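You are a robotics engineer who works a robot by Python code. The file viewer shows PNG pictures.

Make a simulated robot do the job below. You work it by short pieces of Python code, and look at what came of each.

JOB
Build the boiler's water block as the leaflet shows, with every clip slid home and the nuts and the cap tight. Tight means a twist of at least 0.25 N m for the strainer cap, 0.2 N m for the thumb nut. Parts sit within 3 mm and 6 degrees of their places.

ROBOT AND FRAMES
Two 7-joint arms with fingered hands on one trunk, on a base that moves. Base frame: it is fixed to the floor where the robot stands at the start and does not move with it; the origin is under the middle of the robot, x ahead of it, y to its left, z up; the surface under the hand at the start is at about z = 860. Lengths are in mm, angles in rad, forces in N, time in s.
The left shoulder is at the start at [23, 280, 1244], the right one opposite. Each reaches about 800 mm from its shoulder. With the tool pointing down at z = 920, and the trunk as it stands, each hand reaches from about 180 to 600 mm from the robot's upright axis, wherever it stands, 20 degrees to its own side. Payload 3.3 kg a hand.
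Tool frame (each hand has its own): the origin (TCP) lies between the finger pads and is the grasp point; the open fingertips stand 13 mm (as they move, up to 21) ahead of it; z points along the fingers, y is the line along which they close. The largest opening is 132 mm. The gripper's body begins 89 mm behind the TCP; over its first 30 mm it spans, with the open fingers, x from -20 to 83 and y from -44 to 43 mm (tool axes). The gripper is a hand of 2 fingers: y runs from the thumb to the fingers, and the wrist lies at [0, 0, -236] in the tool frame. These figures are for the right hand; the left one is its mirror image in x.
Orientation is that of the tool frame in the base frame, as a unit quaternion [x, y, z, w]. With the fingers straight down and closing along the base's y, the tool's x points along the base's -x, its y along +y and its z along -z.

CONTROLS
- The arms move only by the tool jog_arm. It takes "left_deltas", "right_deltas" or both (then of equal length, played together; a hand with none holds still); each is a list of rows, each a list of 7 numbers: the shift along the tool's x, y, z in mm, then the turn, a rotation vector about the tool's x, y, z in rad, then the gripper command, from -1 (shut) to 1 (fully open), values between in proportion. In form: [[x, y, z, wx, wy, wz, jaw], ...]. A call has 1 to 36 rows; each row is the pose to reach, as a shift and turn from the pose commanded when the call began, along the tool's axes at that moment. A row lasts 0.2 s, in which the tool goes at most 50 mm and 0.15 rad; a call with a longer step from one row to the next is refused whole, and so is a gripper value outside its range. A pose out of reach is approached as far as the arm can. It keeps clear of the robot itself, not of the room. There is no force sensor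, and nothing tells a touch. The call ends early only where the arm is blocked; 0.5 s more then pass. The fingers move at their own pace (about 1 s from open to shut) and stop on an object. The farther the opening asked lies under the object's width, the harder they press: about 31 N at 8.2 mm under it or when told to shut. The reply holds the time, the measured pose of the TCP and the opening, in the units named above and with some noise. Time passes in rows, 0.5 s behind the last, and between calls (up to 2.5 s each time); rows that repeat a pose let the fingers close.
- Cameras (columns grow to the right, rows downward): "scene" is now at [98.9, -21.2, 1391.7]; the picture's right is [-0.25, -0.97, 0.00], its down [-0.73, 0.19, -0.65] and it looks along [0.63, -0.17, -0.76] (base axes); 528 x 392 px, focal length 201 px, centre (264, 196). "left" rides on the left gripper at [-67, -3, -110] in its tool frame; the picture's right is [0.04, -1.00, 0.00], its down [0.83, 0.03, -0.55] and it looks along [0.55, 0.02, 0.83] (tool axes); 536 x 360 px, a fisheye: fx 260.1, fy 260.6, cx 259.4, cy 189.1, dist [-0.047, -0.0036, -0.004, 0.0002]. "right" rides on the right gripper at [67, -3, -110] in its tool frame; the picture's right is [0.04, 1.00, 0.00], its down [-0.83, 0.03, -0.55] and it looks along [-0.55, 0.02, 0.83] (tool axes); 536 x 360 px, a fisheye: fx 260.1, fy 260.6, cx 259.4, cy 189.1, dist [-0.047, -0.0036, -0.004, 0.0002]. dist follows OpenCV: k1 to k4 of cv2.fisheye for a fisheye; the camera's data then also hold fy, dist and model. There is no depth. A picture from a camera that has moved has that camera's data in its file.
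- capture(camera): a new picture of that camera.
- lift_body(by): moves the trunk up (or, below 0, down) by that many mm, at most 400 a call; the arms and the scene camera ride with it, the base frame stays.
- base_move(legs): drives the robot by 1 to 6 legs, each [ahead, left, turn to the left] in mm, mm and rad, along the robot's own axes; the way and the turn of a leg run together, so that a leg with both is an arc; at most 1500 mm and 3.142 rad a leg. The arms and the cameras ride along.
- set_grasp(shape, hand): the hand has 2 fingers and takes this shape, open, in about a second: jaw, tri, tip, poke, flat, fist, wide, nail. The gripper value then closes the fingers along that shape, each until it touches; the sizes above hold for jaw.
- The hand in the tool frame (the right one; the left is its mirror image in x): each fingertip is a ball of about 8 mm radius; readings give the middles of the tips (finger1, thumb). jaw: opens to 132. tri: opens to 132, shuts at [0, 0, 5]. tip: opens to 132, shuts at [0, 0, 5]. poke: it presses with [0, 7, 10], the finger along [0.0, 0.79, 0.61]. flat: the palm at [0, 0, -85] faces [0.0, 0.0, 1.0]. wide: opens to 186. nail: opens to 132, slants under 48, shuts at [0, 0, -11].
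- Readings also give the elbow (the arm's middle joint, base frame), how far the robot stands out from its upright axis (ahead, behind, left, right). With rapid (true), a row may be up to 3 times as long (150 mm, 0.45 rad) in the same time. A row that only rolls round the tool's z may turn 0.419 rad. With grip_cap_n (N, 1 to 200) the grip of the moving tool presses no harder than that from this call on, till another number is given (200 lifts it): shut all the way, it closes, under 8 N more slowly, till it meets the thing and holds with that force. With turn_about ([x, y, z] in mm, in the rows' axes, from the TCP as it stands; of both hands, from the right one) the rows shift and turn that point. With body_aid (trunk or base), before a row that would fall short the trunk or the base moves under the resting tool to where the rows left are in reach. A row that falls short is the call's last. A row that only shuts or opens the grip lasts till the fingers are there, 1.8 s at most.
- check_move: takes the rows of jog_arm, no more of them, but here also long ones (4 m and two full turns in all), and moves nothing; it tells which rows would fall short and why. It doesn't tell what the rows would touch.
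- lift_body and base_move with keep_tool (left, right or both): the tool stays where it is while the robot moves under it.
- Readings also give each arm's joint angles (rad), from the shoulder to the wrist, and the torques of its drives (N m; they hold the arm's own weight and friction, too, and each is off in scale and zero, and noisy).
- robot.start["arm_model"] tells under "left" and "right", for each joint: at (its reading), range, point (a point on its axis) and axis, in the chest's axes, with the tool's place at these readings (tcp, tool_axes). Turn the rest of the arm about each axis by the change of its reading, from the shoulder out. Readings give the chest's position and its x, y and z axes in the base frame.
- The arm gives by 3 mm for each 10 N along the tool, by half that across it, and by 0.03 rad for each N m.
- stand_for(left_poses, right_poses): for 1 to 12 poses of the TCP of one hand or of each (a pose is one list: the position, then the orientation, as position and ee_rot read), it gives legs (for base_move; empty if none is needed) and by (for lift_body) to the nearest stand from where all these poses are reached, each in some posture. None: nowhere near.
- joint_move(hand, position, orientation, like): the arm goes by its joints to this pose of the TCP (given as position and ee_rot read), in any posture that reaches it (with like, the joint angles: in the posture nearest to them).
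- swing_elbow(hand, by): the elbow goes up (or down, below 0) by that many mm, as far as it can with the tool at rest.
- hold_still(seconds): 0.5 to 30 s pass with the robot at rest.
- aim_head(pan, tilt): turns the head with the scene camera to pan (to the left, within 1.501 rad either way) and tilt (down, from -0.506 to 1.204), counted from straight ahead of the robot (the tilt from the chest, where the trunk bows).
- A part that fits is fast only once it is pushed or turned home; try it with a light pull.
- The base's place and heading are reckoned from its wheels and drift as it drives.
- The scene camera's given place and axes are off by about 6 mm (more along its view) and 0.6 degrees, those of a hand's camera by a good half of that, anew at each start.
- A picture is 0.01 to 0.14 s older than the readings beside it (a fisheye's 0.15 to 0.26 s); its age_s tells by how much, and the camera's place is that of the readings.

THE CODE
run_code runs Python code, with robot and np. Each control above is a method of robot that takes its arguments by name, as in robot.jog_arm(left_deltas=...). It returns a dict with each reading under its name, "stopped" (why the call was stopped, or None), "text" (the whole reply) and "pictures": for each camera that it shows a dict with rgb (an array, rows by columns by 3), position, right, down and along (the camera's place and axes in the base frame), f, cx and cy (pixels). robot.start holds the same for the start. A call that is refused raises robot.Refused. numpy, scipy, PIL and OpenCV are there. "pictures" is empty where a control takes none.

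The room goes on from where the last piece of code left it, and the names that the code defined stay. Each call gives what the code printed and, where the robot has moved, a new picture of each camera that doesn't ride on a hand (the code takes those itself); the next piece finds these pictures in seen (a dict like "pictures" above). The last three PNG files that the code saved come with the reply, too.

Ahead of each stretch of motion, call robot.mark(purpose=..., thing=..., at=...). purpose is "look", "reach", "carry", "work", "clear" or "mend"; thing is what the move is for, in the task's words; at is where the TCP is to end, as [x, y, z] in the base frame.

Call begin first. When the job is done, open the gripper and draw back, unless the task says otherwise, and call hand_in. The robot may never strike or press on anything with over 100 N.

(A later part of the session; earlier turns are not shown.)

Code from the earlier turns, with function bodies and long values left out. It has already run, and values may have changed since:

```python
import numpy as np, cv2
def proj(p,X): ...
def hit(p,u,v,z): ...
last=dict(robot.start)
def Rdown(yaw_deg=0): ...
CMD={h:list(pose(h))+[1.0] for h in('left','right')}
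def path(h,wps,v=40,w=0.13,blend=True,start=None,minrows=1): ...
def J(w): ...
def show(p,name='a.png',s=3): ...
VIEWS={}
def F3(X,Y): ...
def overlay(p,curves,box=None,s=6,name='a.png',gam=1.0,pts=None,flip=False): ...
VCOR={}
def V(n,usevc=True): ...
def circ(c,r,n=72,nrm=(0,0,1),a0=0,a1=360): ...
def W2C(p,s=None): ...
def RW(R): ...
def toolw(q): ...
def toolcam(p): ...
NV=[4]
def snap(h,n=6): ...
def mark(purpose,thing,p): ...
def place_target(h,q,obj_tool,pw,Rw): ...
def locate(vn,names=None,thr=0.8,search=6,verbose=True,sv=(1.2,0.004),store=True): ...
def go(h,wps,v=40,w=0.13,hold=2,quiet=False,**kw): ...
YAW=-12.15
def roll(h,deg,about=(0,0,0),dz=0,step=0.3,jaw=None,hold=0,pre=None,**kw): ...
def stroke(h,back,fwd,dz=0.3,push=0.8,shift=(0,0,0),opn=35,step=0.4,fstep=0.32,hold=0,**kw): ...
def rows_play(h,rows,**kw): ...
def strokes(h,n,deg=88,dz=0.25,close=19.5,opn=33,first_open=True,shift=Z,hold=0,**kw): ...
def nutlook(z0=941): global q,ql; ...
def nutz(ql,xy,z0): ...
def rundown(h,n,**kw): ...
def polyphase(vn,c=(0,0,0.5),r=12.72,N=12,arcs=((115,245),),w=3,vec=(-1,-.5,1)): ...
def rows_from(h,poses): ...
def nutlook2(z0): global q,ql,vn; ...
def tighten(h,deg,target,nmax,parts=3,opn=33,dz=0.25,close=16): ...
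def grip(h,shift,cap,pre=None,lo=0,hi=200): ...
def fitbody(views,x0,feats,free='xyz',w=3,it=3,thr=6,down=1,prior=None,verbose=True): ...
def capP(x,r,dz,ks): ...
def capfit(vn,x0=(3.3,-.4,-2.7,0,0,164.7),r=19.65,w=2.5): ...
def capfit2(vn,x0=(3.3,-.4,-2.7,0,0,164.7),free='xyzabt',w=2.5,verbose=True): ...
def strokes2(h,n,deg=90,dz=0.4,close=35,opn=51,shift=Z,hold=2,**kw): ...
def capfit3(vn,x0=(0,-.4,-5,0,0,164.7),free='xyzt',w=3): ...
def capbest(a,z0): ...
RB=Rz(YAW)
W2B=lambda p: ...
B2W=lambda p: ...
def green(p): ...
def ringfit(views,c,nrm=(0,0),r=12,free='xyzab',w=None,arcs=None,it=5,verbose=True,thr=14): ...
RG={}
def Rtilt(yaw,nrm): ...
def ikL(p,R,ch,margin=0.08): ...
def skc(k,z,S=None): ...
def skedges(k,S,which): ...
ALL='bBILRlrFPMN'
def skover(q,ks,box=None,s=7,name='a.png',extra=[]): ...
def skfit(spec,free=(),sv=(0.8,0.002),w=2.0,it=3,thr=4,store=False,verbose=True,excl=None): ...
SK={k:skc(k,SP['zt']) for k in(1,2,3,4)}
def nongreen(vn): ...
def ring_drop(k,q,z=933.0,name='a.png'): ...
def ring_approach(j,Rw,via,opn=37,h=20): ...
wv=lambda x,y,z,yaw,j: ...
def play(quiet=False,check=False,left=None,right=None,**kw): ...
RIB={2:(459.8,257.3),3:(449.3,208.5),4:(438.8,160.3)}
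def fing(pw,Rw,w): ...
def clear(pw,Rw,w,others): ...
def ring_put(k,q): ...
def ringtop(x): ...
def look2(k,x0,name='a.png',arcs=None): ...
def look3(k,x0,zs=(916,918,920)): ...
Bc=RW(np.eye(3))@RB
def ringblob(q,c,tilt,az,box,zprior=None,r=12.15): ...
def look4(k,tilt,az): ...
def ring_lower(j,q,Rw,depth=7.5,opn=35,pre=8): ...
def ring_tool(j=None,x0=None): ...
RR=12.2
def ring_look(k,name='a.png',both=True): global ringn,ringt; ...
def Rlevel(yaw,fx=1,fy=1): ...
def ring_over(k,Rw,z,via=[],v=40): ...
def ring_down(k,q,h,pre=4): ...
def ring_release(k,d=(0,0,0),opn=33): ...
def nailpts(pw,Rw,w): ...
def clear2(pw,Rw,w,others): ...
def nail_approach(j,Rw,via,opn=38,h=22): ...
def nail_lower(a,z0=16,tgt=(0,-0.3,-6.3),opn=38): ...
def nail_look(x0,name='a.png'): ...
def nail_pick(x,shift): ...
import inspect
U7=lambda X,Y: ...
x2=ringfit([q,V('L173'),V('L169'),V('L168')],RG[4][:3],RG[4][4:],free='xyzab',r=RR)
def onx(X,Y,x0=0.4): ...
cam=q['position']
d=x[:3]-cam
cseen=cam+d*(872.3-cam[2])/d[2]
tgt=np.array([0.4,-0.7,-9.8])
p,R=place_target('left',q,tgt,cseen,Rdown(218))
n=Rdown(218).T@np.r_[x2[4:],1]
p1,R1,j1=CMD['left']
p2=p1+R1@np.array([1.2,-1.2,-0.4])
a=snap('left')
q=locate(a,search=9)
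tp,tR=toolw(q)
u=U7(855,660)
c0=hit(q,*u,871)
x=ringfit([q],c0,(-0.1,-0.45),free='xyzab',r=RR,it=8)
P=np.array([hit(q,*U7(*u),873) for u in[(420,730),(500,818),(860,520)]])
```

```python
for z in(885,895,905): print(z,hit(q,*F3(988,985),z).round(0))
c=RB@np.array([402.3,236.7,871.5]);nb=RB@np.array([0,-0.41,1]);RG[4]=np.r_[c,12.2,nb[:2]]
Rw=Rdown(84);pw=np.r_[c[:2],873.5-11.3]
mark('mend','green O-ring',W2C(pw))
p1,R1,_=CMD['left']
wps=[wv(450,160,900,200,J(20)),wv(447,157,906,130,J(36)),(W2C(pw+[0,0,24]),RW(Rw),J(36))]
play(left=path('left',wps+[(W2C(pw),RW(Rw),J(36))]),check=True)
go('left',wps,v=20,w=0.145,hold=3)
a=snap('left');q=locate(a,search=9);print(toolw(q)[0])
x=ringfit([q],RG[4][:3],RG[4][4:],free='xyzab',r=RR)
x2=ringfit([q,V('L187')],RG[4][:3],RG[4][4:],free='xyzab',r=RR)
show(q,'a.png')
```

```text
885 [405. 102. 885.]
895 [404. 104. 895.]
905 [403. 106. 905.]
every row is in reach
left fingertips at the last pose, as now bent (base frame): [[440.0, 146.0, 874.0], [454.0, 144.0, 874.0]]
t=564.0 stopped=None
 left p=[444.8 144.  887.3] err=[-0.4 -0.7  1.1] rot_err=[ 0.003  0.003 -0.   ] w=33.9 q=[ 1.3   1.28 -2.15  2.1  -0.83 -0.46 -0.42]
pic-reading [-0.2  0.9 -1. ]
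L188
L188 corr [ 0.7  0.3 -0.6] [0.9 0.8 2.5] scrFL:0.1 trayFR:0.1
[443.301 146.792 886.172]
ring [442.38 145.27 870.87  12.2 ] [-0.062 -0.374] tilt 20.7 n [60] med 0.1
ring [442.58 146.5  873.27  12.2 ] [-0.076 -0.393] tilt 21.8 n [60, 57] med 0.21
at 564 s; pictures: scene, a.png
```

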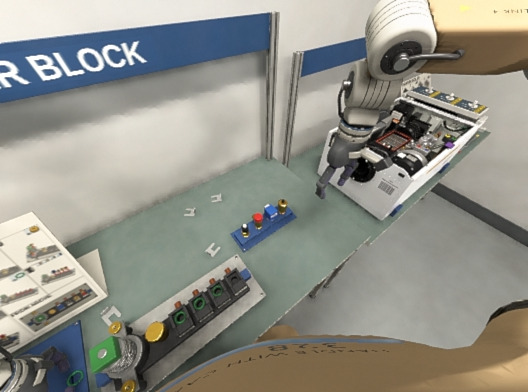

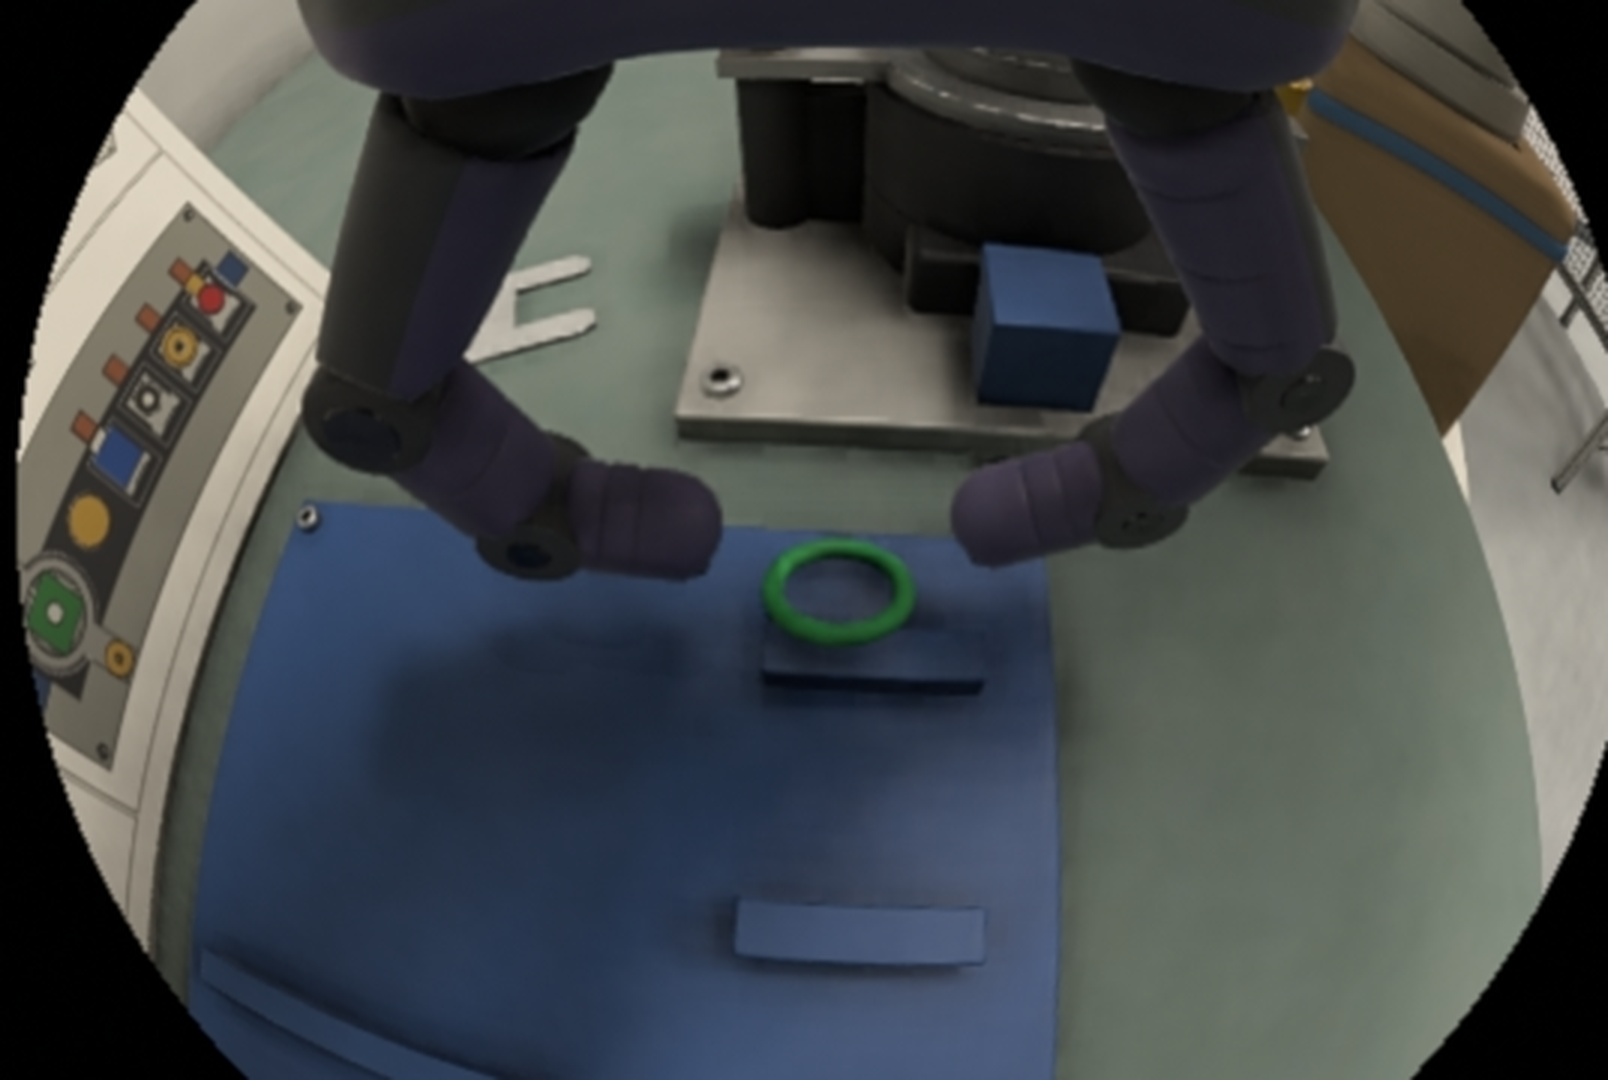

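```python
P=np.array([hit(q,*F3(*u),873) for u in[(764,671),(983,680),(983,631)]]);print((P@RB).round(1))
cam=q['position'];d=x[:3]-cam;cseen=cam+d*(871.8-cam[2])/d[2];print(cseen,(cseen@RB).round(1))
Rw=Rdown(84);tgt=np.array([0.4,-0.7,-9.6])
pw=cseen-Rw@tgt
for y in(26,20.5,-22,45): print(y,((pw+Rw@np.array([0.4,y,-11.2]))@RB).round(1))
```

```text
[[413.9 253.5 873. ]
 [375.8 253.1 873. ]
 [375.6 243.6 873. ]]
[442.473 145.756 871.8  ] [401.9 235.6 871.8]
26 [375.3 232.8 873.4]
20.5 [380.8 233.3 873.4]
-22 [423.1 237.9 873.4]
45 [356.4 230.7 873.4]
at 564 s; pictures: none, as the robot has not moved
```

```python
p,R=place_target('left',q,tgt,cseen,Rw)
go('left',[(p+[0,0,8],R,J(36)),(p,R,J(36))],v=9,hold=2)
n=Rw.T@np.r_[x[4:],1]
x=nail_look(np.r_[tgt,12.2,n[:2]/n[2]]);a='L%d'%(NV[0]-1);q=locate(a,search=9);tp,tR=toolw(q);print(tp,tp+tR@x[:3])
```

```text
t=565.5 stopped=None
 left p=[441.8 145.4 862.8] err=[-2.   1.2  0.6] rot_err=[-0.     0.003 -0.002] w=34.0 q=[ 1.21  1.24 -2.16  2.03 -0.72 -0.48 -0.47]
pic-reading [ 0.9 -1.  -0.6]
L189
ring [ 0.8  -1.1  -8.93 12.2 ] [-0.37  -0.029] tilt 20.4 n [32] med 0.06
[[0.0, 26.8, -11.4], [-0.1, -25.4, -11.7]] 34.0
L189 corr [ 1.4 -0.8 -0.5] [-0.7  2.9  4. ] scrFL:0.2 trayFR:0.2
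[441.427 146.021 862.086] [442.453 145.148 871.015]
at 566 s; pictures: scene, a.png
```

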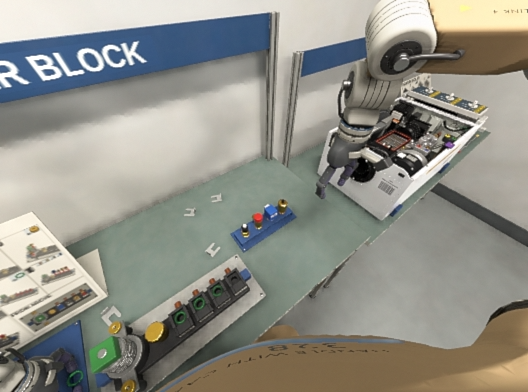

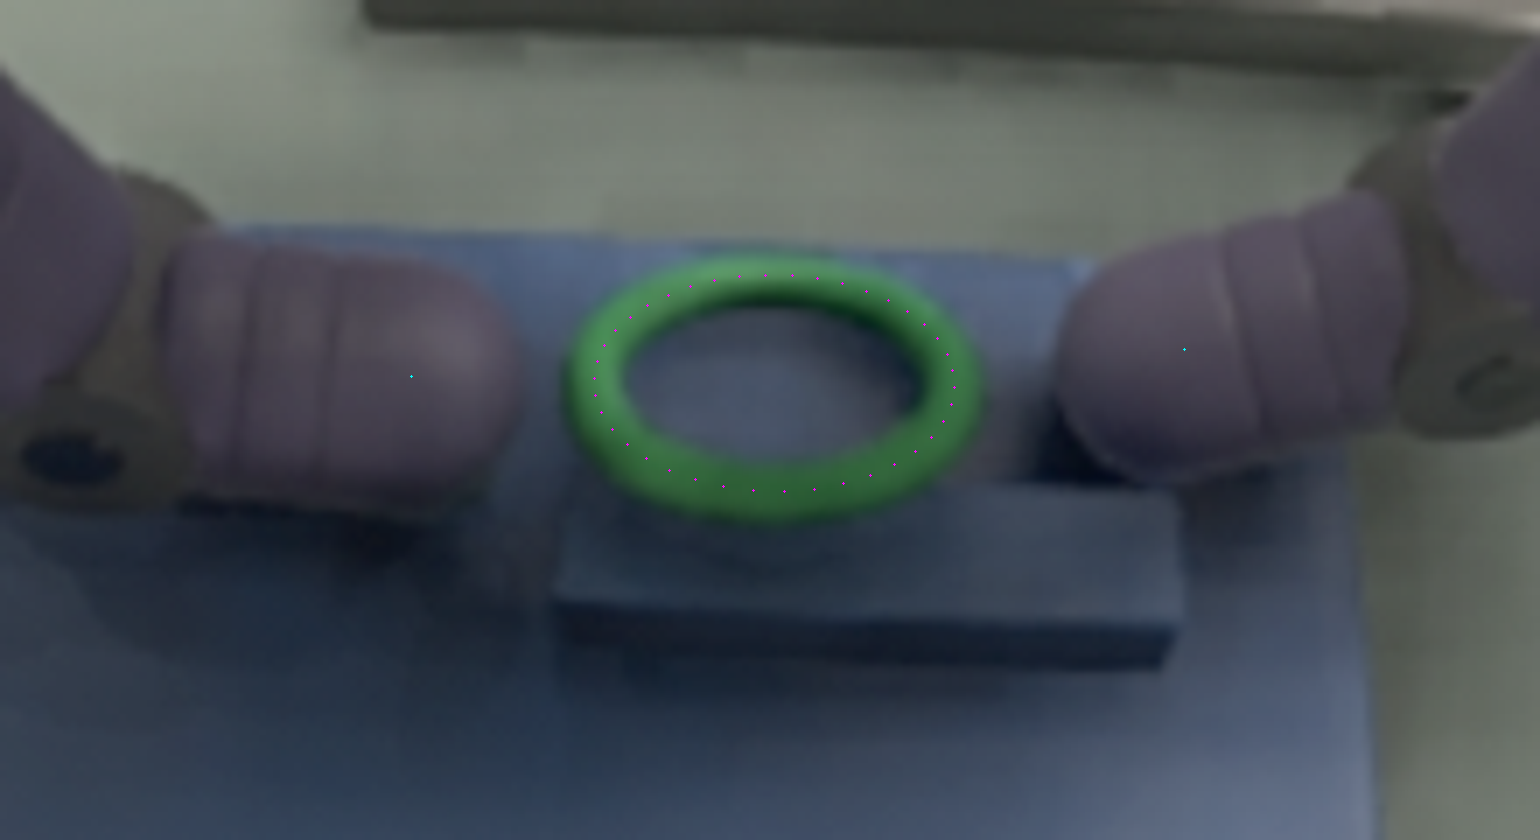

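```python
p1,R1,j1=CMD['left'];p2=p1+R1@np.array([0,-0.3,1.2])
play(left=[[p2,R1,j1]]+[[p2,R1,-1]]*2,grip_cap_n=3)
x=nail_look(x+[0,0,-1,0,0,0],'b.png');assert 19<last['left_width']<30 and abs(x[0])<2.5 and abs(x[5])<0.14
mark('carry','green O-ring',W2C(SK[4]))
play(left=[[p2+np.array([0,0,z]),R1,-1] for z in(4,10,17,22,22,22)])
x=nail_look(x)
```

```text
t=566.6 stopped=None
 left p=[444.5 143.9 862.4] err=[ 0.4 -0.2  1.4] rot_err=[-0.002  0.002 -0.002] w=26.7 q=[ 1.21  1.23 -2.16  2.02 -0.72 -0.47 -0.48]
pic-reading [ 0.7 -0.2 -0.9]
L190
ring [ 1.69 -0.35 -9.41 12.2 ] [-0.371 -0.058] tilt 20.6 n [32] med 0.08
[[0.1, 19.9, -12.2], [-0.6, -22.5, -11.8]] 26.7
t=568.1 stopped=None
 left p=[443.3 142.9 884.7] err=[-0.8 -1.2  1.7] rot_err=[-0.002  0.002 -0.002] w=26.4 q=[ 1.27  1.28 -2.14  2.1  -0.82 -0.47 -0.43]
pic-reading [ 0.1  0.  -0.5]
L191
ring [ 2.61 -0.48 -8.47 12.2 ] [-0.354 -0.043] tilt 19.6 n [32] med 0.08
[[0.1, 19.2, -10.8], [-0.6, -22.5, -11.8]] 26.4
at 568 s; pictures: scene, b.png, a.png
```

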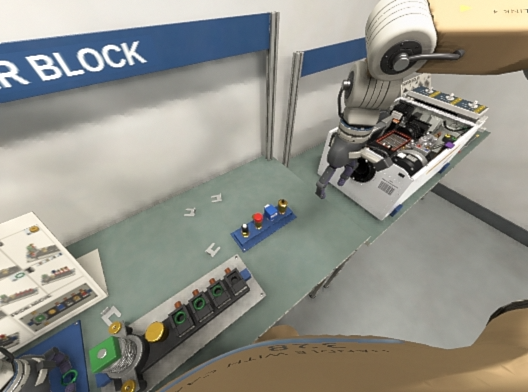

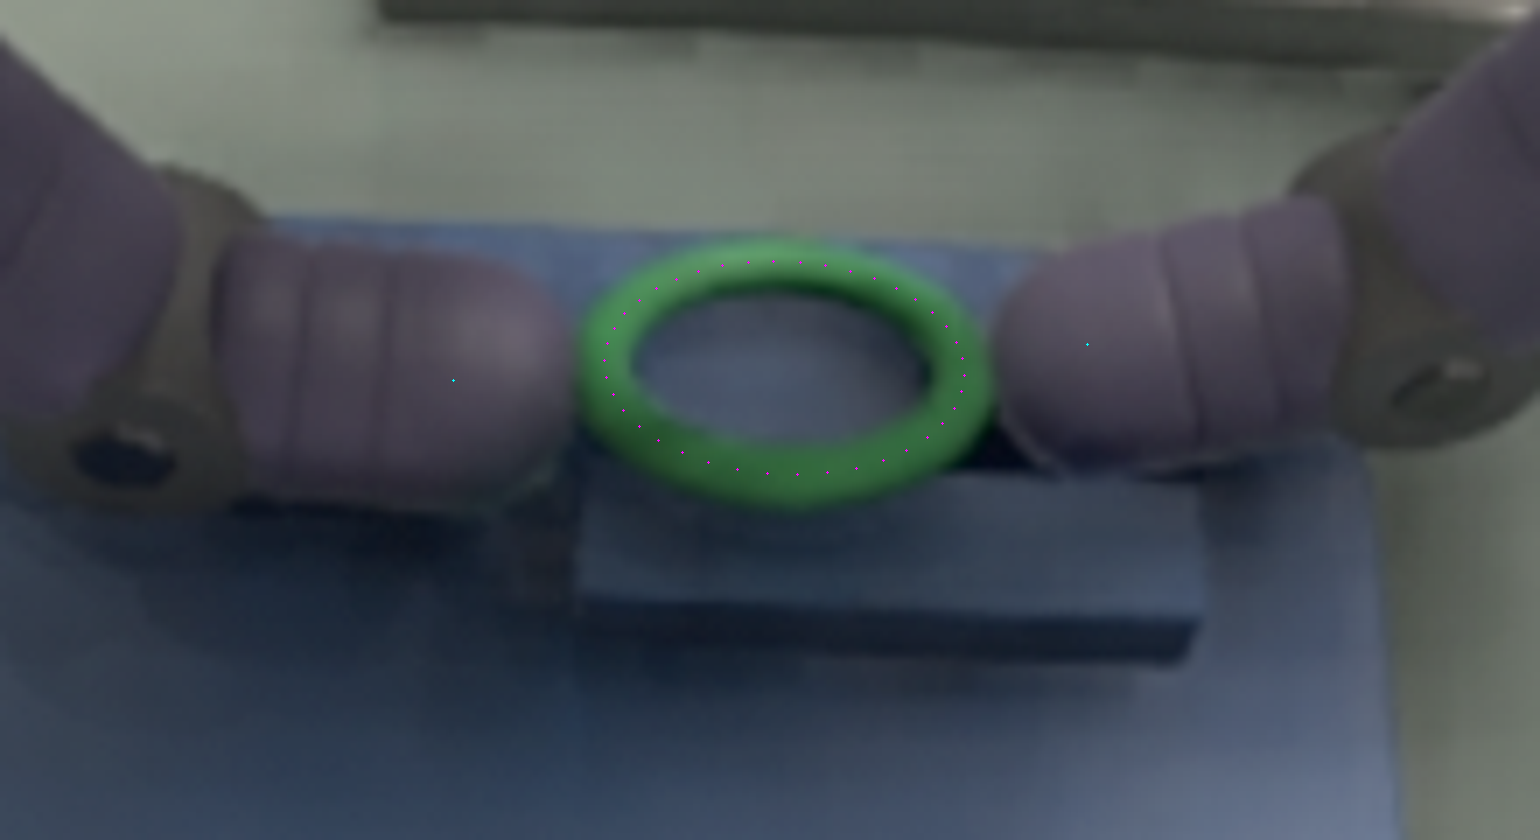

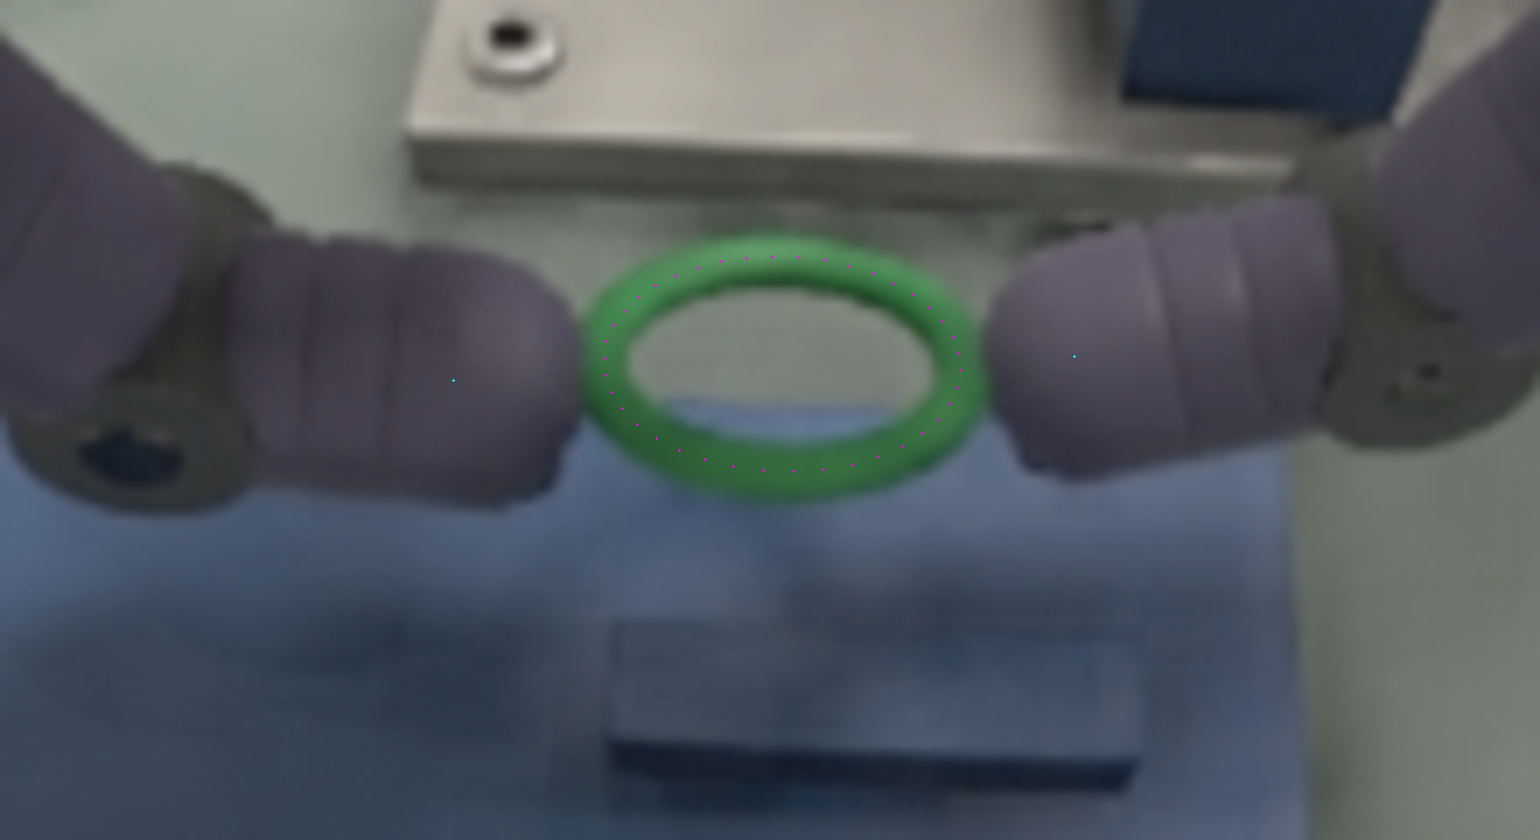

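```python
ringt=np.array([2.0,-0.45,-9.3]);ringn=np.array([-0.36,-0.04])
Rw=Rlevel(YAW+135);print(Rw.round(3))
via=[wv(472,128,942,112,-1),wv(488,58,972,138,-1),wv(425,-68,968,132,-1)]
q=ring_over(4,Rw,SK[4][2]+19,via=via,v=40)
print(last['left_width'])
```

```text
[[ 0.517 -0.843  0.149]
 [-0.789 -0.537 -0.299]
 [ 0.332  0.037 -0.943]]
every row is in reach
left fingertips at the last pose, as now bent (base frame): [[296.0, -261.0, 946.0], [331.0, -238.0, 945.0]]
t=573.2 stopped=None
 left p=[ 314.7 -253.7  934.9] err=[ 0.2 -0.1  1.7] rot_err=[-0.001  0.007  0.003] w=26.3 q=[ 1.37 -0.07 -1.96  1.79 -1.14 -0.61  1.41]
pic-reading [-1.6 -1.2 -0.4]
L192
too few {'scrNR': array([141.628,  87.876])}
{}
L192 [ 0.6 -0.7 -0.8] [-0.7 -1.1 -1. ] n 108
med px 0.3
ring [  2.02  -0.64 -10.2   12.2 ] [-0.393 -0.047] tilt 21.6 n [32] med 0.07
ring - socket (block axes) [ 0.27 -1.1  20.61] tilt 2.2
 seated ring 3 seen at [0.09 0.93 0.57]
26.3
at 573 s; pictures: scene, a.png
```

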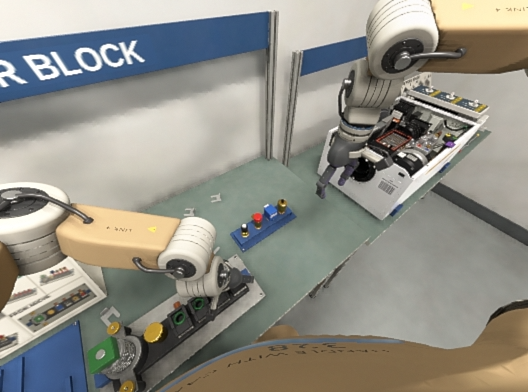

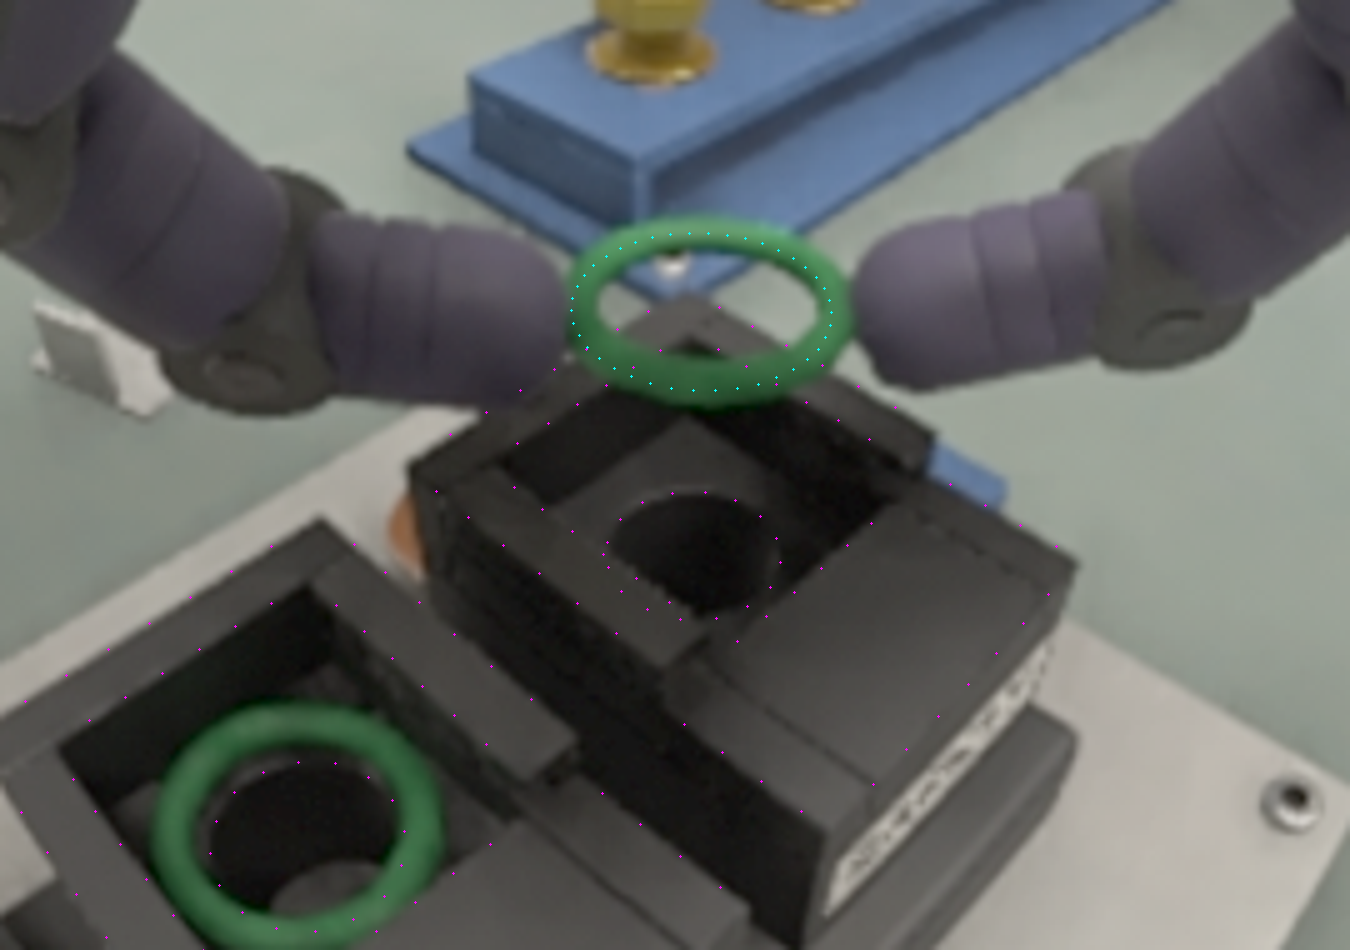

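```python
print(ringt,ringn)
ringt=np.array([2.1,-0.6,-10.0])
q=ring_down(4,q,9.3);aL='L%d'%(NV[0]-1)
aR=snap('right');qr=V(aR);u=proj(qr,SK[4][None])[0];print(u)
overlay(qr,[],box=(int(u[0])-45,int(u[1])-35,int(u[0])+45,int(u[1])+35),s=12,name='b.png',flip=True,gam=0.7)
```

```text
[  2.02   -0.644 -10.196] [-0.393 -0.047]
t=574.5 stopped=None
 left p=[ 314.  -252.2  923.5] err=[-0.5  0.2  1.4] rot_err=[-0.002  0.008 -0.   ] w=26.4 q=[ 1.35 -0.06 -1.98  1.77 -1.12 -0.62  1.37]
pic-reading [ 0.1 -0.8 -1.3]
L193
too few {'scrNR': array([133.468,  99.874])}
{}
L193 [0.9 1.  0.1] [-0.  -1.   0.3] n 90
med px 0.33
ring [  2.2   -0.16 -10.47  12.2 ] [-0.404 -0.06 ] tilt 22.2 n [32] med 0.13
ring - socket (block axes) [-0.13  2.1   9.93] tilt 2.8
 seated ring 3 seen at [0.26 0.81 0.49]
pic-reading [ 0.4 -0.3  0.7]
R194
[432.657 137.622]
at 575 s; pictures: scene, a.png, b.png
```

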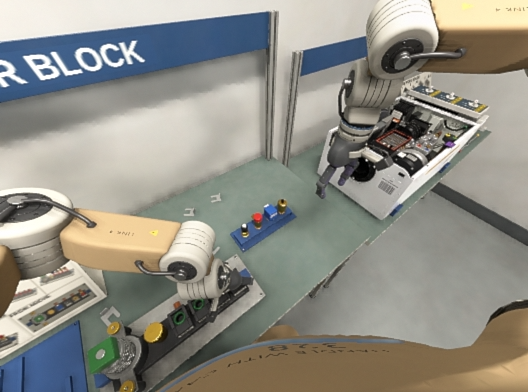

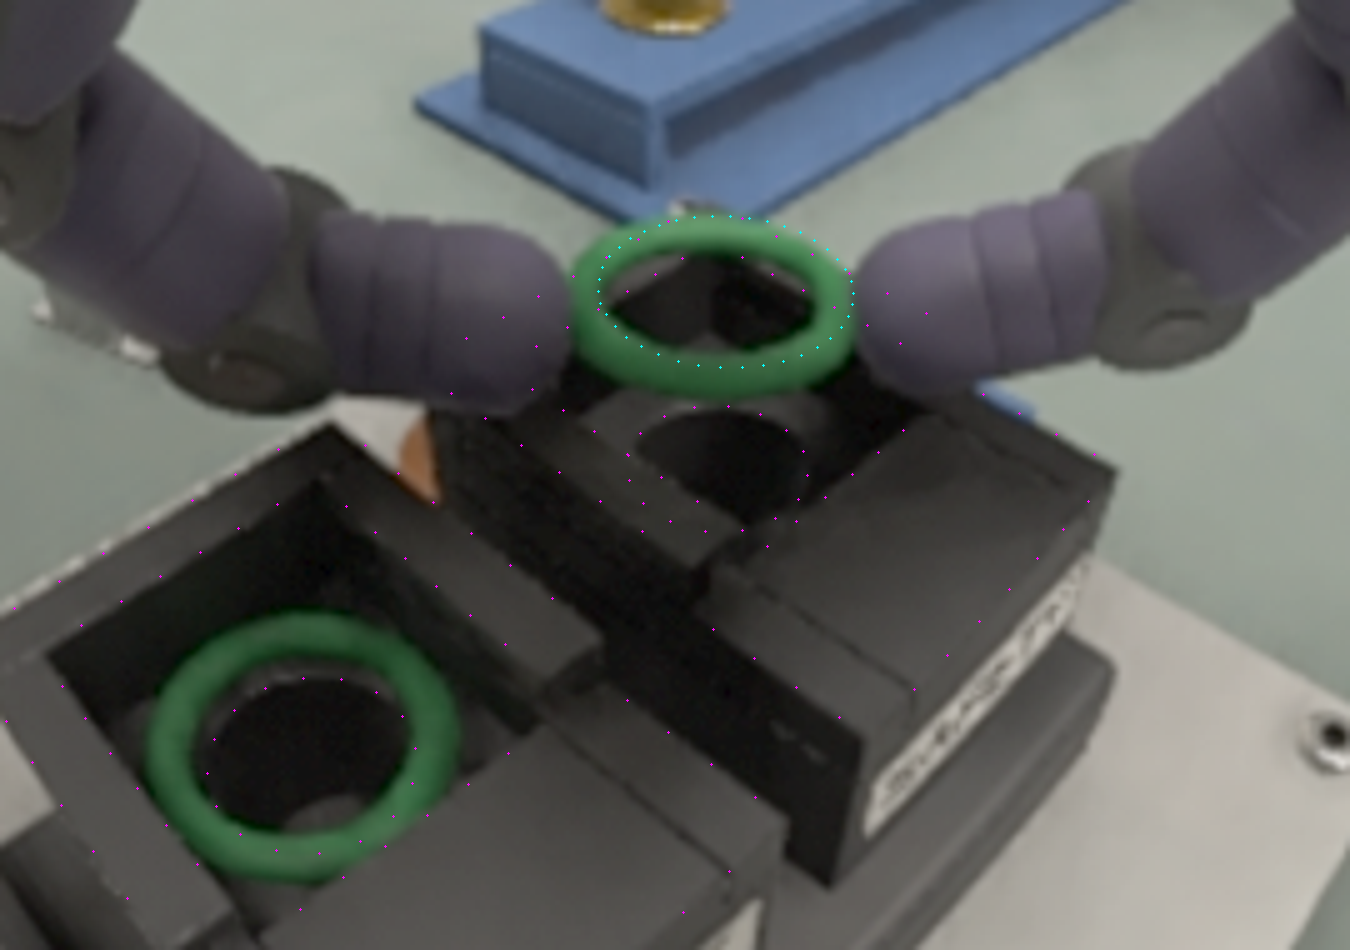

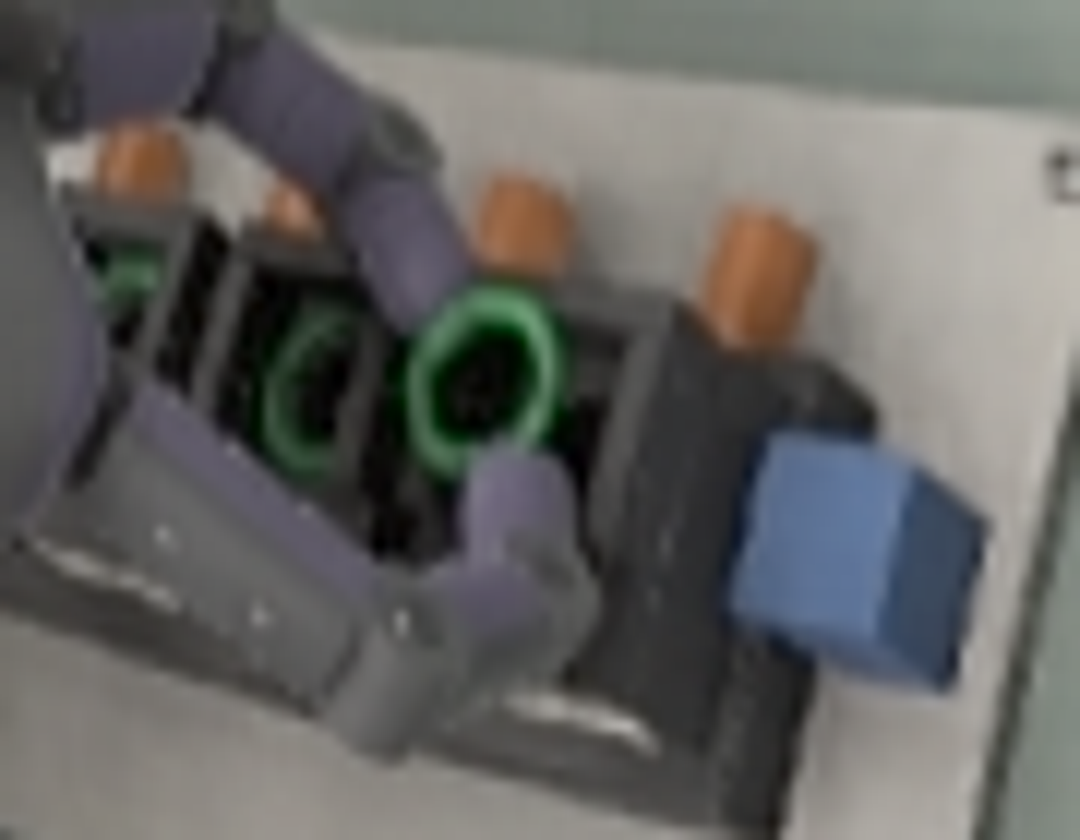

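```python
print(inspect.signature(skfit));print(ALL)
for a_ in('L192',aL):
    skfit({a_:[(j,ALL) for j in(2,3,4)]},sv=(1.5,0.004),w=3,it=5,store=True,excl=nongreen(a_));qq=V(a_);tp,tR=toolw(qq)
    print(a_,((tp+tR@np.array([2.1,-0.4,-10.3])-SK[4])@RB).round(2))
    xx=ringfit([qq],SK[3]+[0,0,-11],free='xyzab',r=RR);print(((xx[:3]-SK[3])@RB).round(2))
q=V(aL)
def skl(k):
    L=[[a,b,0] for a in np.arange(-15.6,15.7,1.3) for b in(-15.6,15.6)]+[[15.6,b,0] for b in np.arange(-15.6,15.7,1.3)]+[[a,b,0] for a in np.arange(-15.6,21.8,1.3) for b in(-21.75,21.75)]+[[21.8,b,0] for b in np.arange(-21.7,21.8,1.3)]+[[-35.8,b,-6.3] for b in np.arange(-21.7,21.8,1.3)]+[[a,b,-6.3] for a in np.arange(-35.8,-15.6,1.3) for b in(-21.75,21.75)]+[[-15.6,b,-6.3] for b in np.arange(-15.6,15.7,1.3)]
    return SK[k]+np.array(L)@RB.T
overlay(q,[proj(q,skl(4)),proj(q,circ(SK[4]+[0,0,-13],9.7,40)),proj(q,skl(3))],box=(170,50,400,200),s=7,name='a.png',flip=True,gam=0.5)
skfit({aR:[(j,ALL) for j in(3,4)]},sv=(4,0.006),w=3,it=5,store=True,excl=nongreen(aR));qr=V(aR)
xr=ringfit([qr],SK[4]+[0,1,10],free='xy',r=RR);print(((xr[:3]-SK[4])@RB).round(2))
overlay(qr,[proj(qr,skl(4)[::2]),proj(qr,circ(xr[:3],RR,30))],box=(int(u[0])-35,int(u[1])-30,int(u[0])+35,int(u[1])+25),s=16,name='b.png',flip=True,gam=0.6)
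```

```text
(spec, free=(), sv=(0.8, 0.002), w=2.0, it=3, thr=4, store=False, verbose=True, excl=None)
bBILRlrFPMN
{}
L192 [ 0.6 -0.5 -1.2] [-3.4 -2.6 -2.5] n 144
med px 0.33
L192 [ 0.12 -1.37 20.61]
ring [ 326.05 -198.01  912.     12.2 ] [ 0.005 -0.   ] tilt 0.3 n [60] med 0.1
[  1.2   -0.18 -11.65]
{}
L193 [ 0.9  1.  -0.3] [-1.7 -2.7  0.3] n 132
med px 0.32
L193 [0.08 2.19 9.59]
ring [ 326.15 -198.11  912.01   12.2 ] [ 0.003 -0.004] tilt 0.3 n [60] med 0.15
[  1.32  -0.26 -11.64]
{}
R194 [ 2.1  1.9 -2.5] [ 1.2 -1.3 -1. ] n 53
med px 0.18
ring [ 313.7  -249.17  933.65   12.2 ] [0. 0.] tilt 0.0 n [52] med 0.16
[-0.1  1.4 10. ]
at 575 s; pictures: a.png, b.png
```

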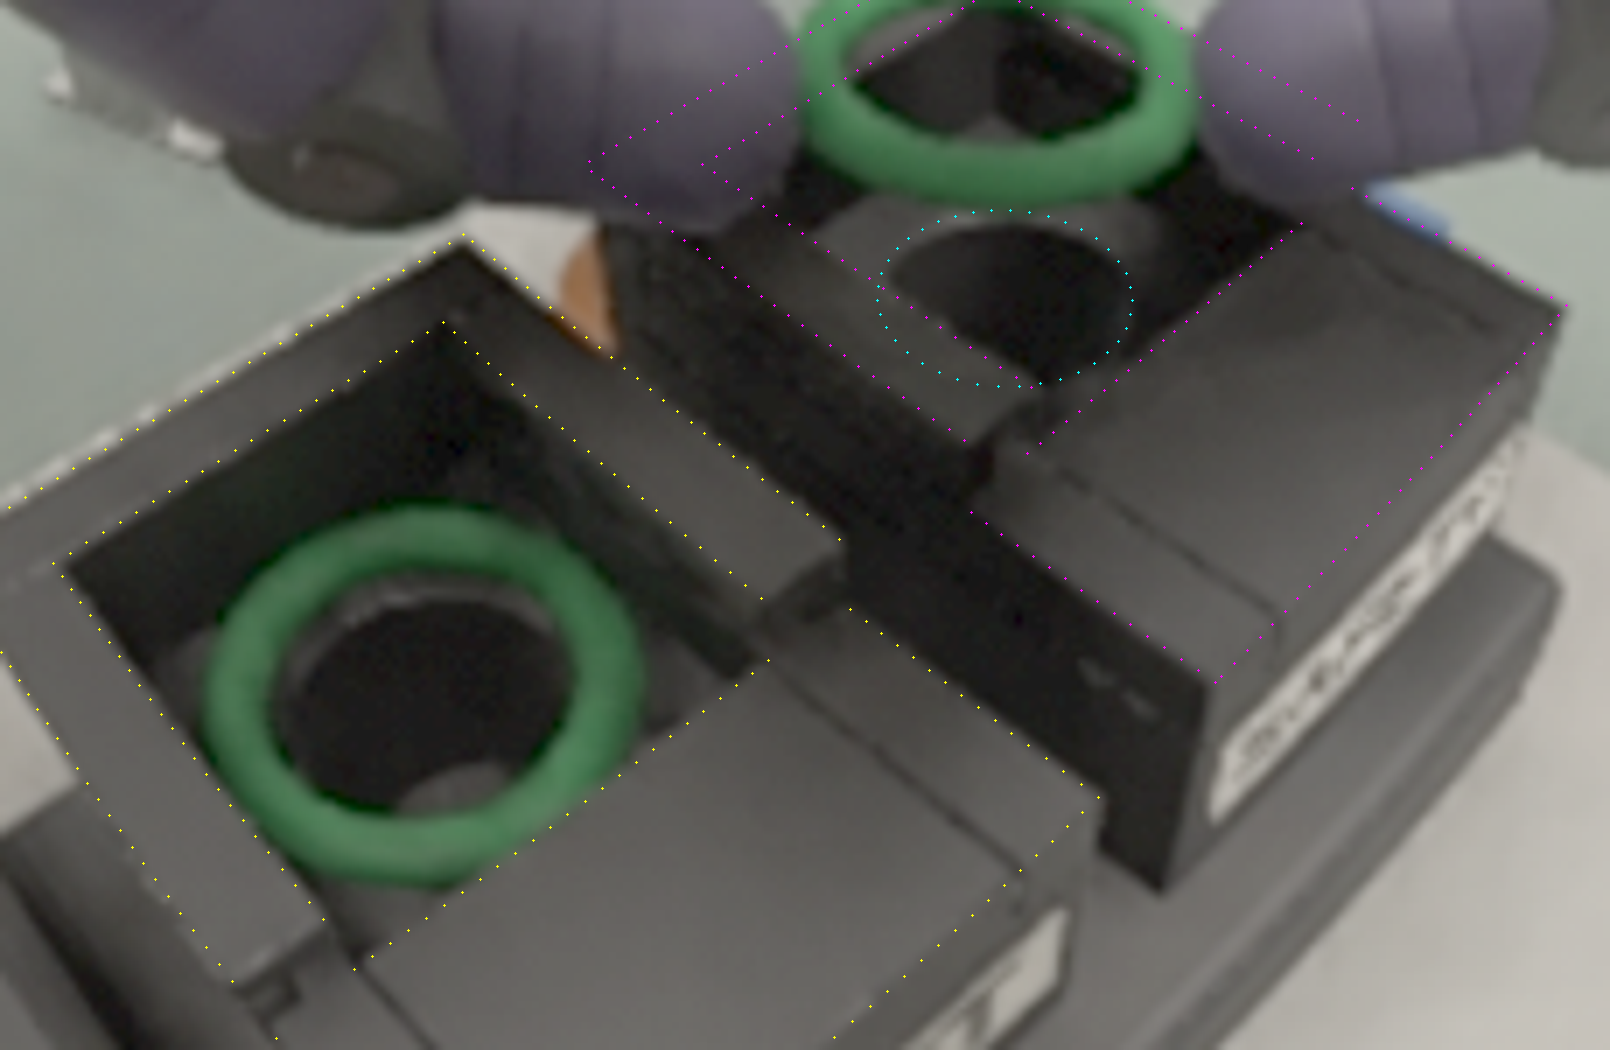

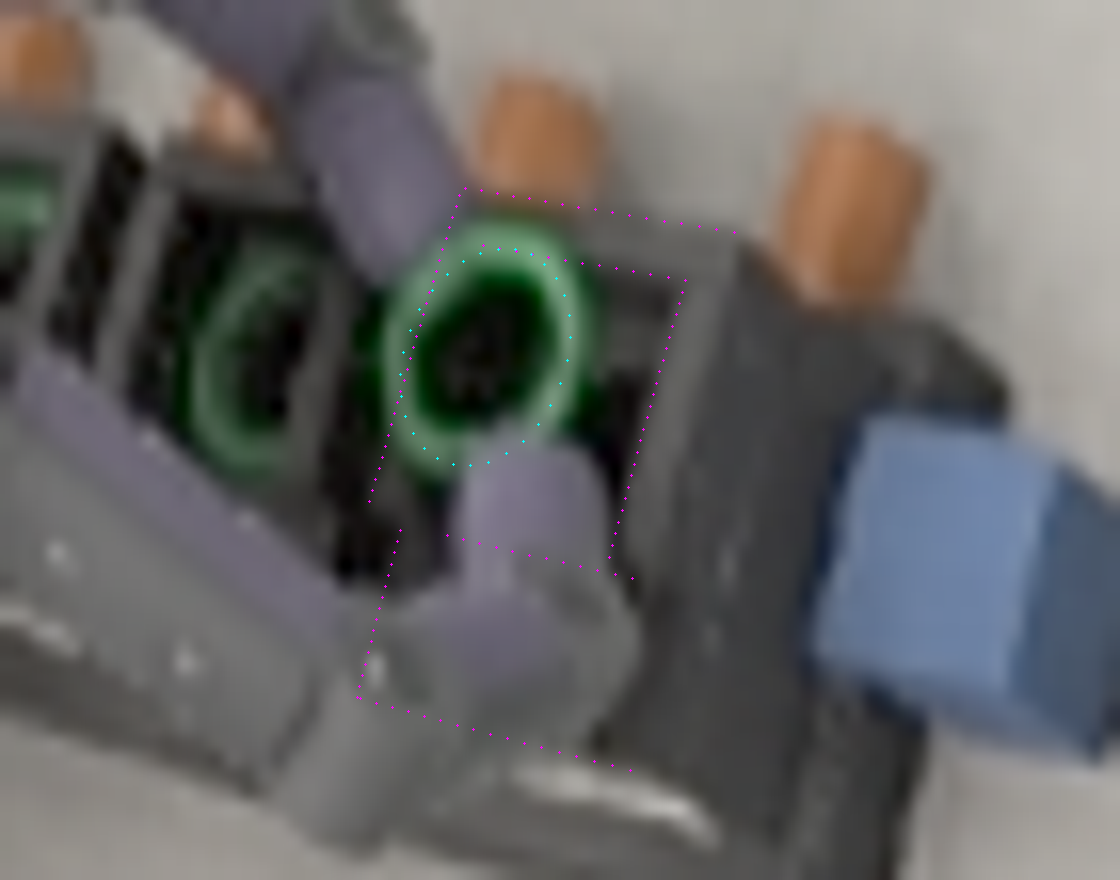

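```python
def ring4look():
    global q
    a_=snap('left');locate(a_,verbose=False) if False else None
    VCOR[a_]=VCOR[aL].copy()
    skfit({a_:[(j,ALL) for j in(2,3,4)]},sv=(1.5,0.004),w=3,it=6,store=True,excl=nongreen(a_));q=V(a_);tp,tR=toolw(q)
    xx=ringfit([toolcam(VIEWS[a_])],[2.1,-0.4,-10.3],(-0.4,-0.05),free='xyzab',r=RR,arcs=[[(-50,50),(130,230)]])
    n=tR@np.r_[xx[4:],1];print('L',((tp+tR@np.array([2.1,-0.4,-10.3])-SK[4])@RB).round(2),(n/n[2]@RB).round(3));h=(tp+tR@np.array([2.1,-0.4,-10.3])-SK[4])[2]
    xx=ringfit([q],SK[3]+[0,0,-11],free='xyzab',r=RR,verbose=False);print('ring3',((xx[:3]-SK[3])@RB).round(2))
    b_=snap('right');skfit({b_:[(j,ALL) for j in(3,4)]},sv=(4,0.006),w=3,it=5,store=True,excl=nongreen(b_));qr=V(b_)
    xr=ringfit([qr],SK[4]+[0,0,h],free='xy',r=RR,verbose=False);print('R',((xr[:3]-SK[4])@RB).round(2))
    overlay(q,[proj(q,skl(4)),proj(q,circ(SK[4]+[0,0,-13],9.7,40)),proj(q,skl(3))],box=(170,70,400,220),s=7,name='a.png',flip=True,gam=0.5)
p1,R1,_=CMD['left'];p2=p1+Bc@np.array([0,-1.9,0])
play(left=[[p2,R1,-1]]*3);ring4look()
```

```text
t=575.2 stopped=None
 left p=[ 312.9 -253.6  923.4] err=[-1.2  0.6  1.3] rot_err=[-0.002  0.008 -0.002] w=26.1 q=[ 1.35 -0.07 -1.98  1.76 -1.12 -0.62  1.37]
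pic-reading [ 0.  -1.2 -0.5]
L195
{}
L195 [ 1.1  1.3 -0.4] [-0.7 -2.7  1.2] n 131
med px 0.33
ring [  1.    -0.36 -12.21  12.2 ] [-0.425 -0.061] tilt 23.2 n [32] med 0.1
L [-0.46  0.88  9.64] [ 0.034 -0.056  1.   ]
ring3 [  1.06  -0.21 -11.24]
pic-reading [ 0.3 -0.3  0.6]
R196
{}
R196 [ -9.6 -17.3  17.7] [ 1.7  2.1 -3.7] n 48
med px 0.35
R [-1.42 -2.65  9.64]
at 575 s; pictures: scene, a.png
```

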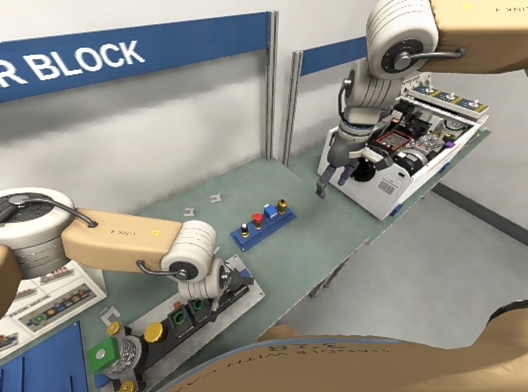

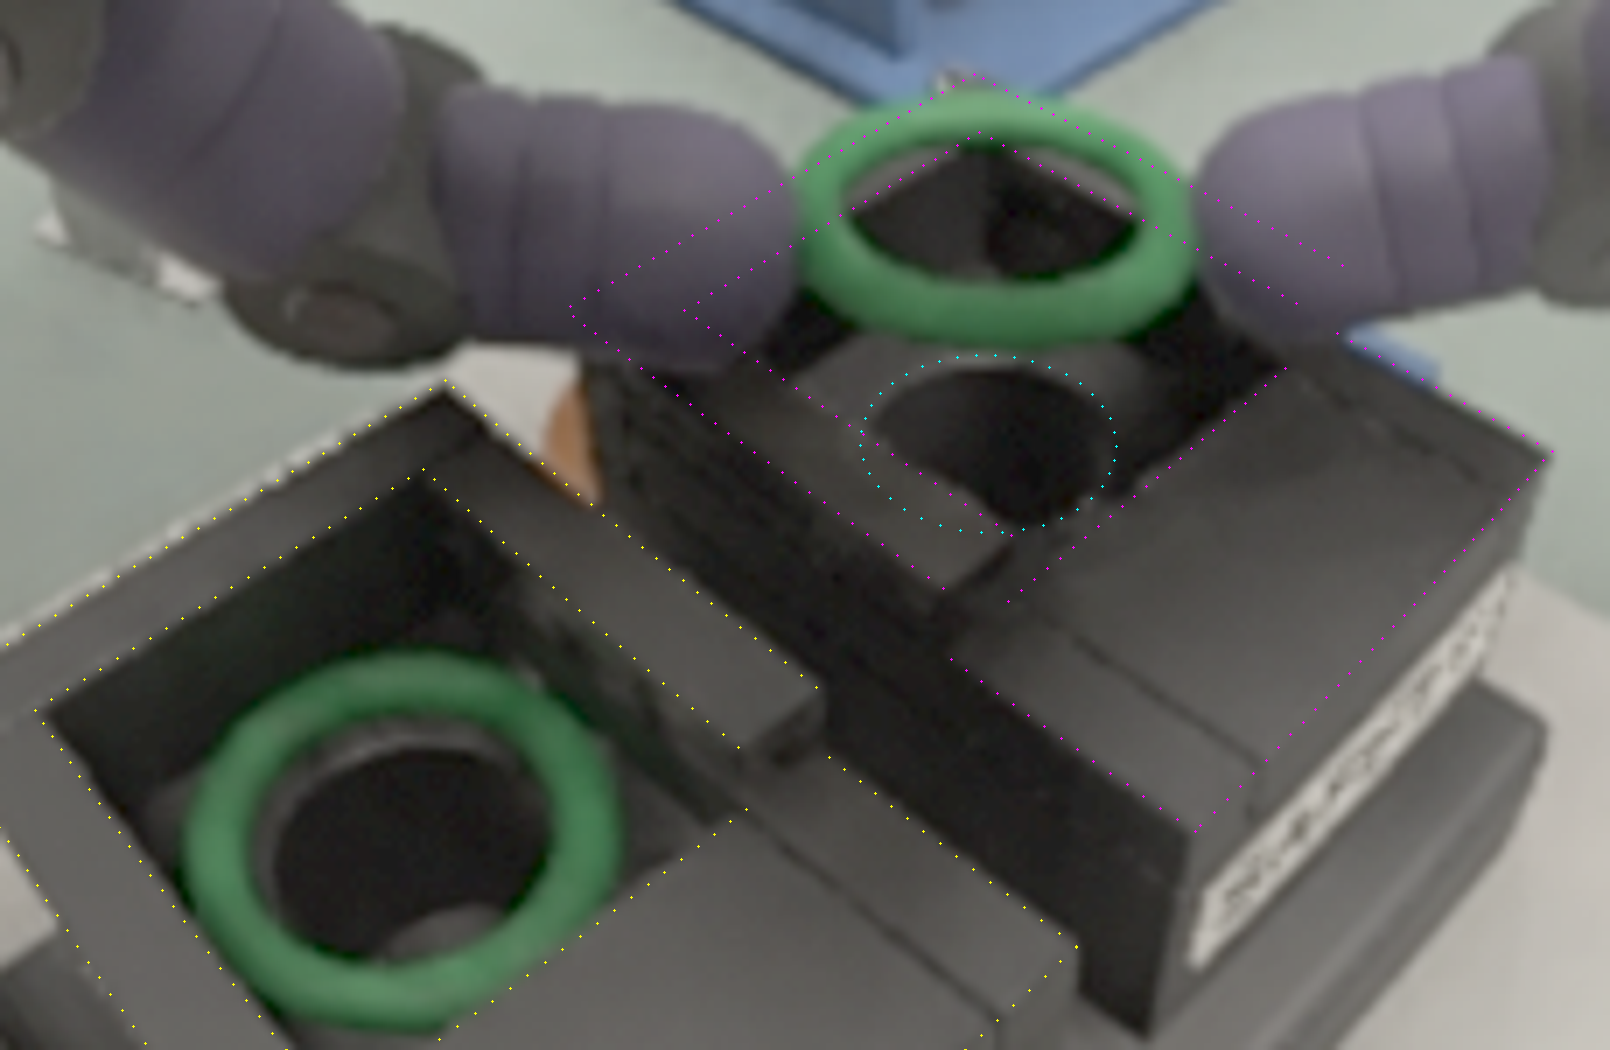

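```python
VCOR['R196']=np.zeros(6)
qr0=V('R194');qr=dict(qr0);qr['rgb']=VIEWS['R196']['rgb']
g0=cv2.cvtColor(qr0['rgb'],cv2.COLOR_RGB2GRAY).astype(np.float32);g1=cv2.cvtColor(qr['rgb'],cv2.COLOR_RGB2GRAY).astype(np.float32)
print(cv2.phaseCorrelate(g0[80:170,360:415],g1[80:170,360:415]))
for h in(9.2,9.64,10.2):
    xr=ringfit([qr],SK[4]+[0,0,h],free='xy',r=RR,verbose=False);print('R',((xr[:3]-SK[4])@RB).round(2))
xr=ringfit([qr,q],SK[4]+[0,0,10],free='xyzab',r=RR,arcs=[None,[(0,360)]]);print('both',((xr[:3]-SK[4])@RB).round(2),(np.r_[xr[4:],1]@RB).round(3))
xr=ringfit([qr0,V('L193')],SK[4]+[0,0,10],free='xyzab',r=RR,arcs=[None,[(0,360)]]);print('before',((xr[:3]-SK[4])@RB).round(2),(np.r_[xr[4:],1]@RB).round(3))
```

```text
((-0.04399889565631554, -0.02031002797770043), 1.0029574380980597)
R [-0.31  1.12  9.2 ]
R [-0.47  0.72  9.64]
R [-0.66  0.21 10.2 ]
ring [ 313.3  -249.87  933.3    12.2 ] [ 0.008 -0.049] tilt 2.8 n [50, 60] med 0.23
both [-0.34  0.64  9.65] [ 0.018 -0.046  1.   ]
ring [ 314.07 -248.9   933.2    12.2 ] [ 0.007 -0.044] tilt 2.5 n [52, 60] med 0.21
before [0.21 1.75 9.56] [ 0.016 -0.041  1.   ]
at 575 s; pictures: none, as the robot has not moved
```

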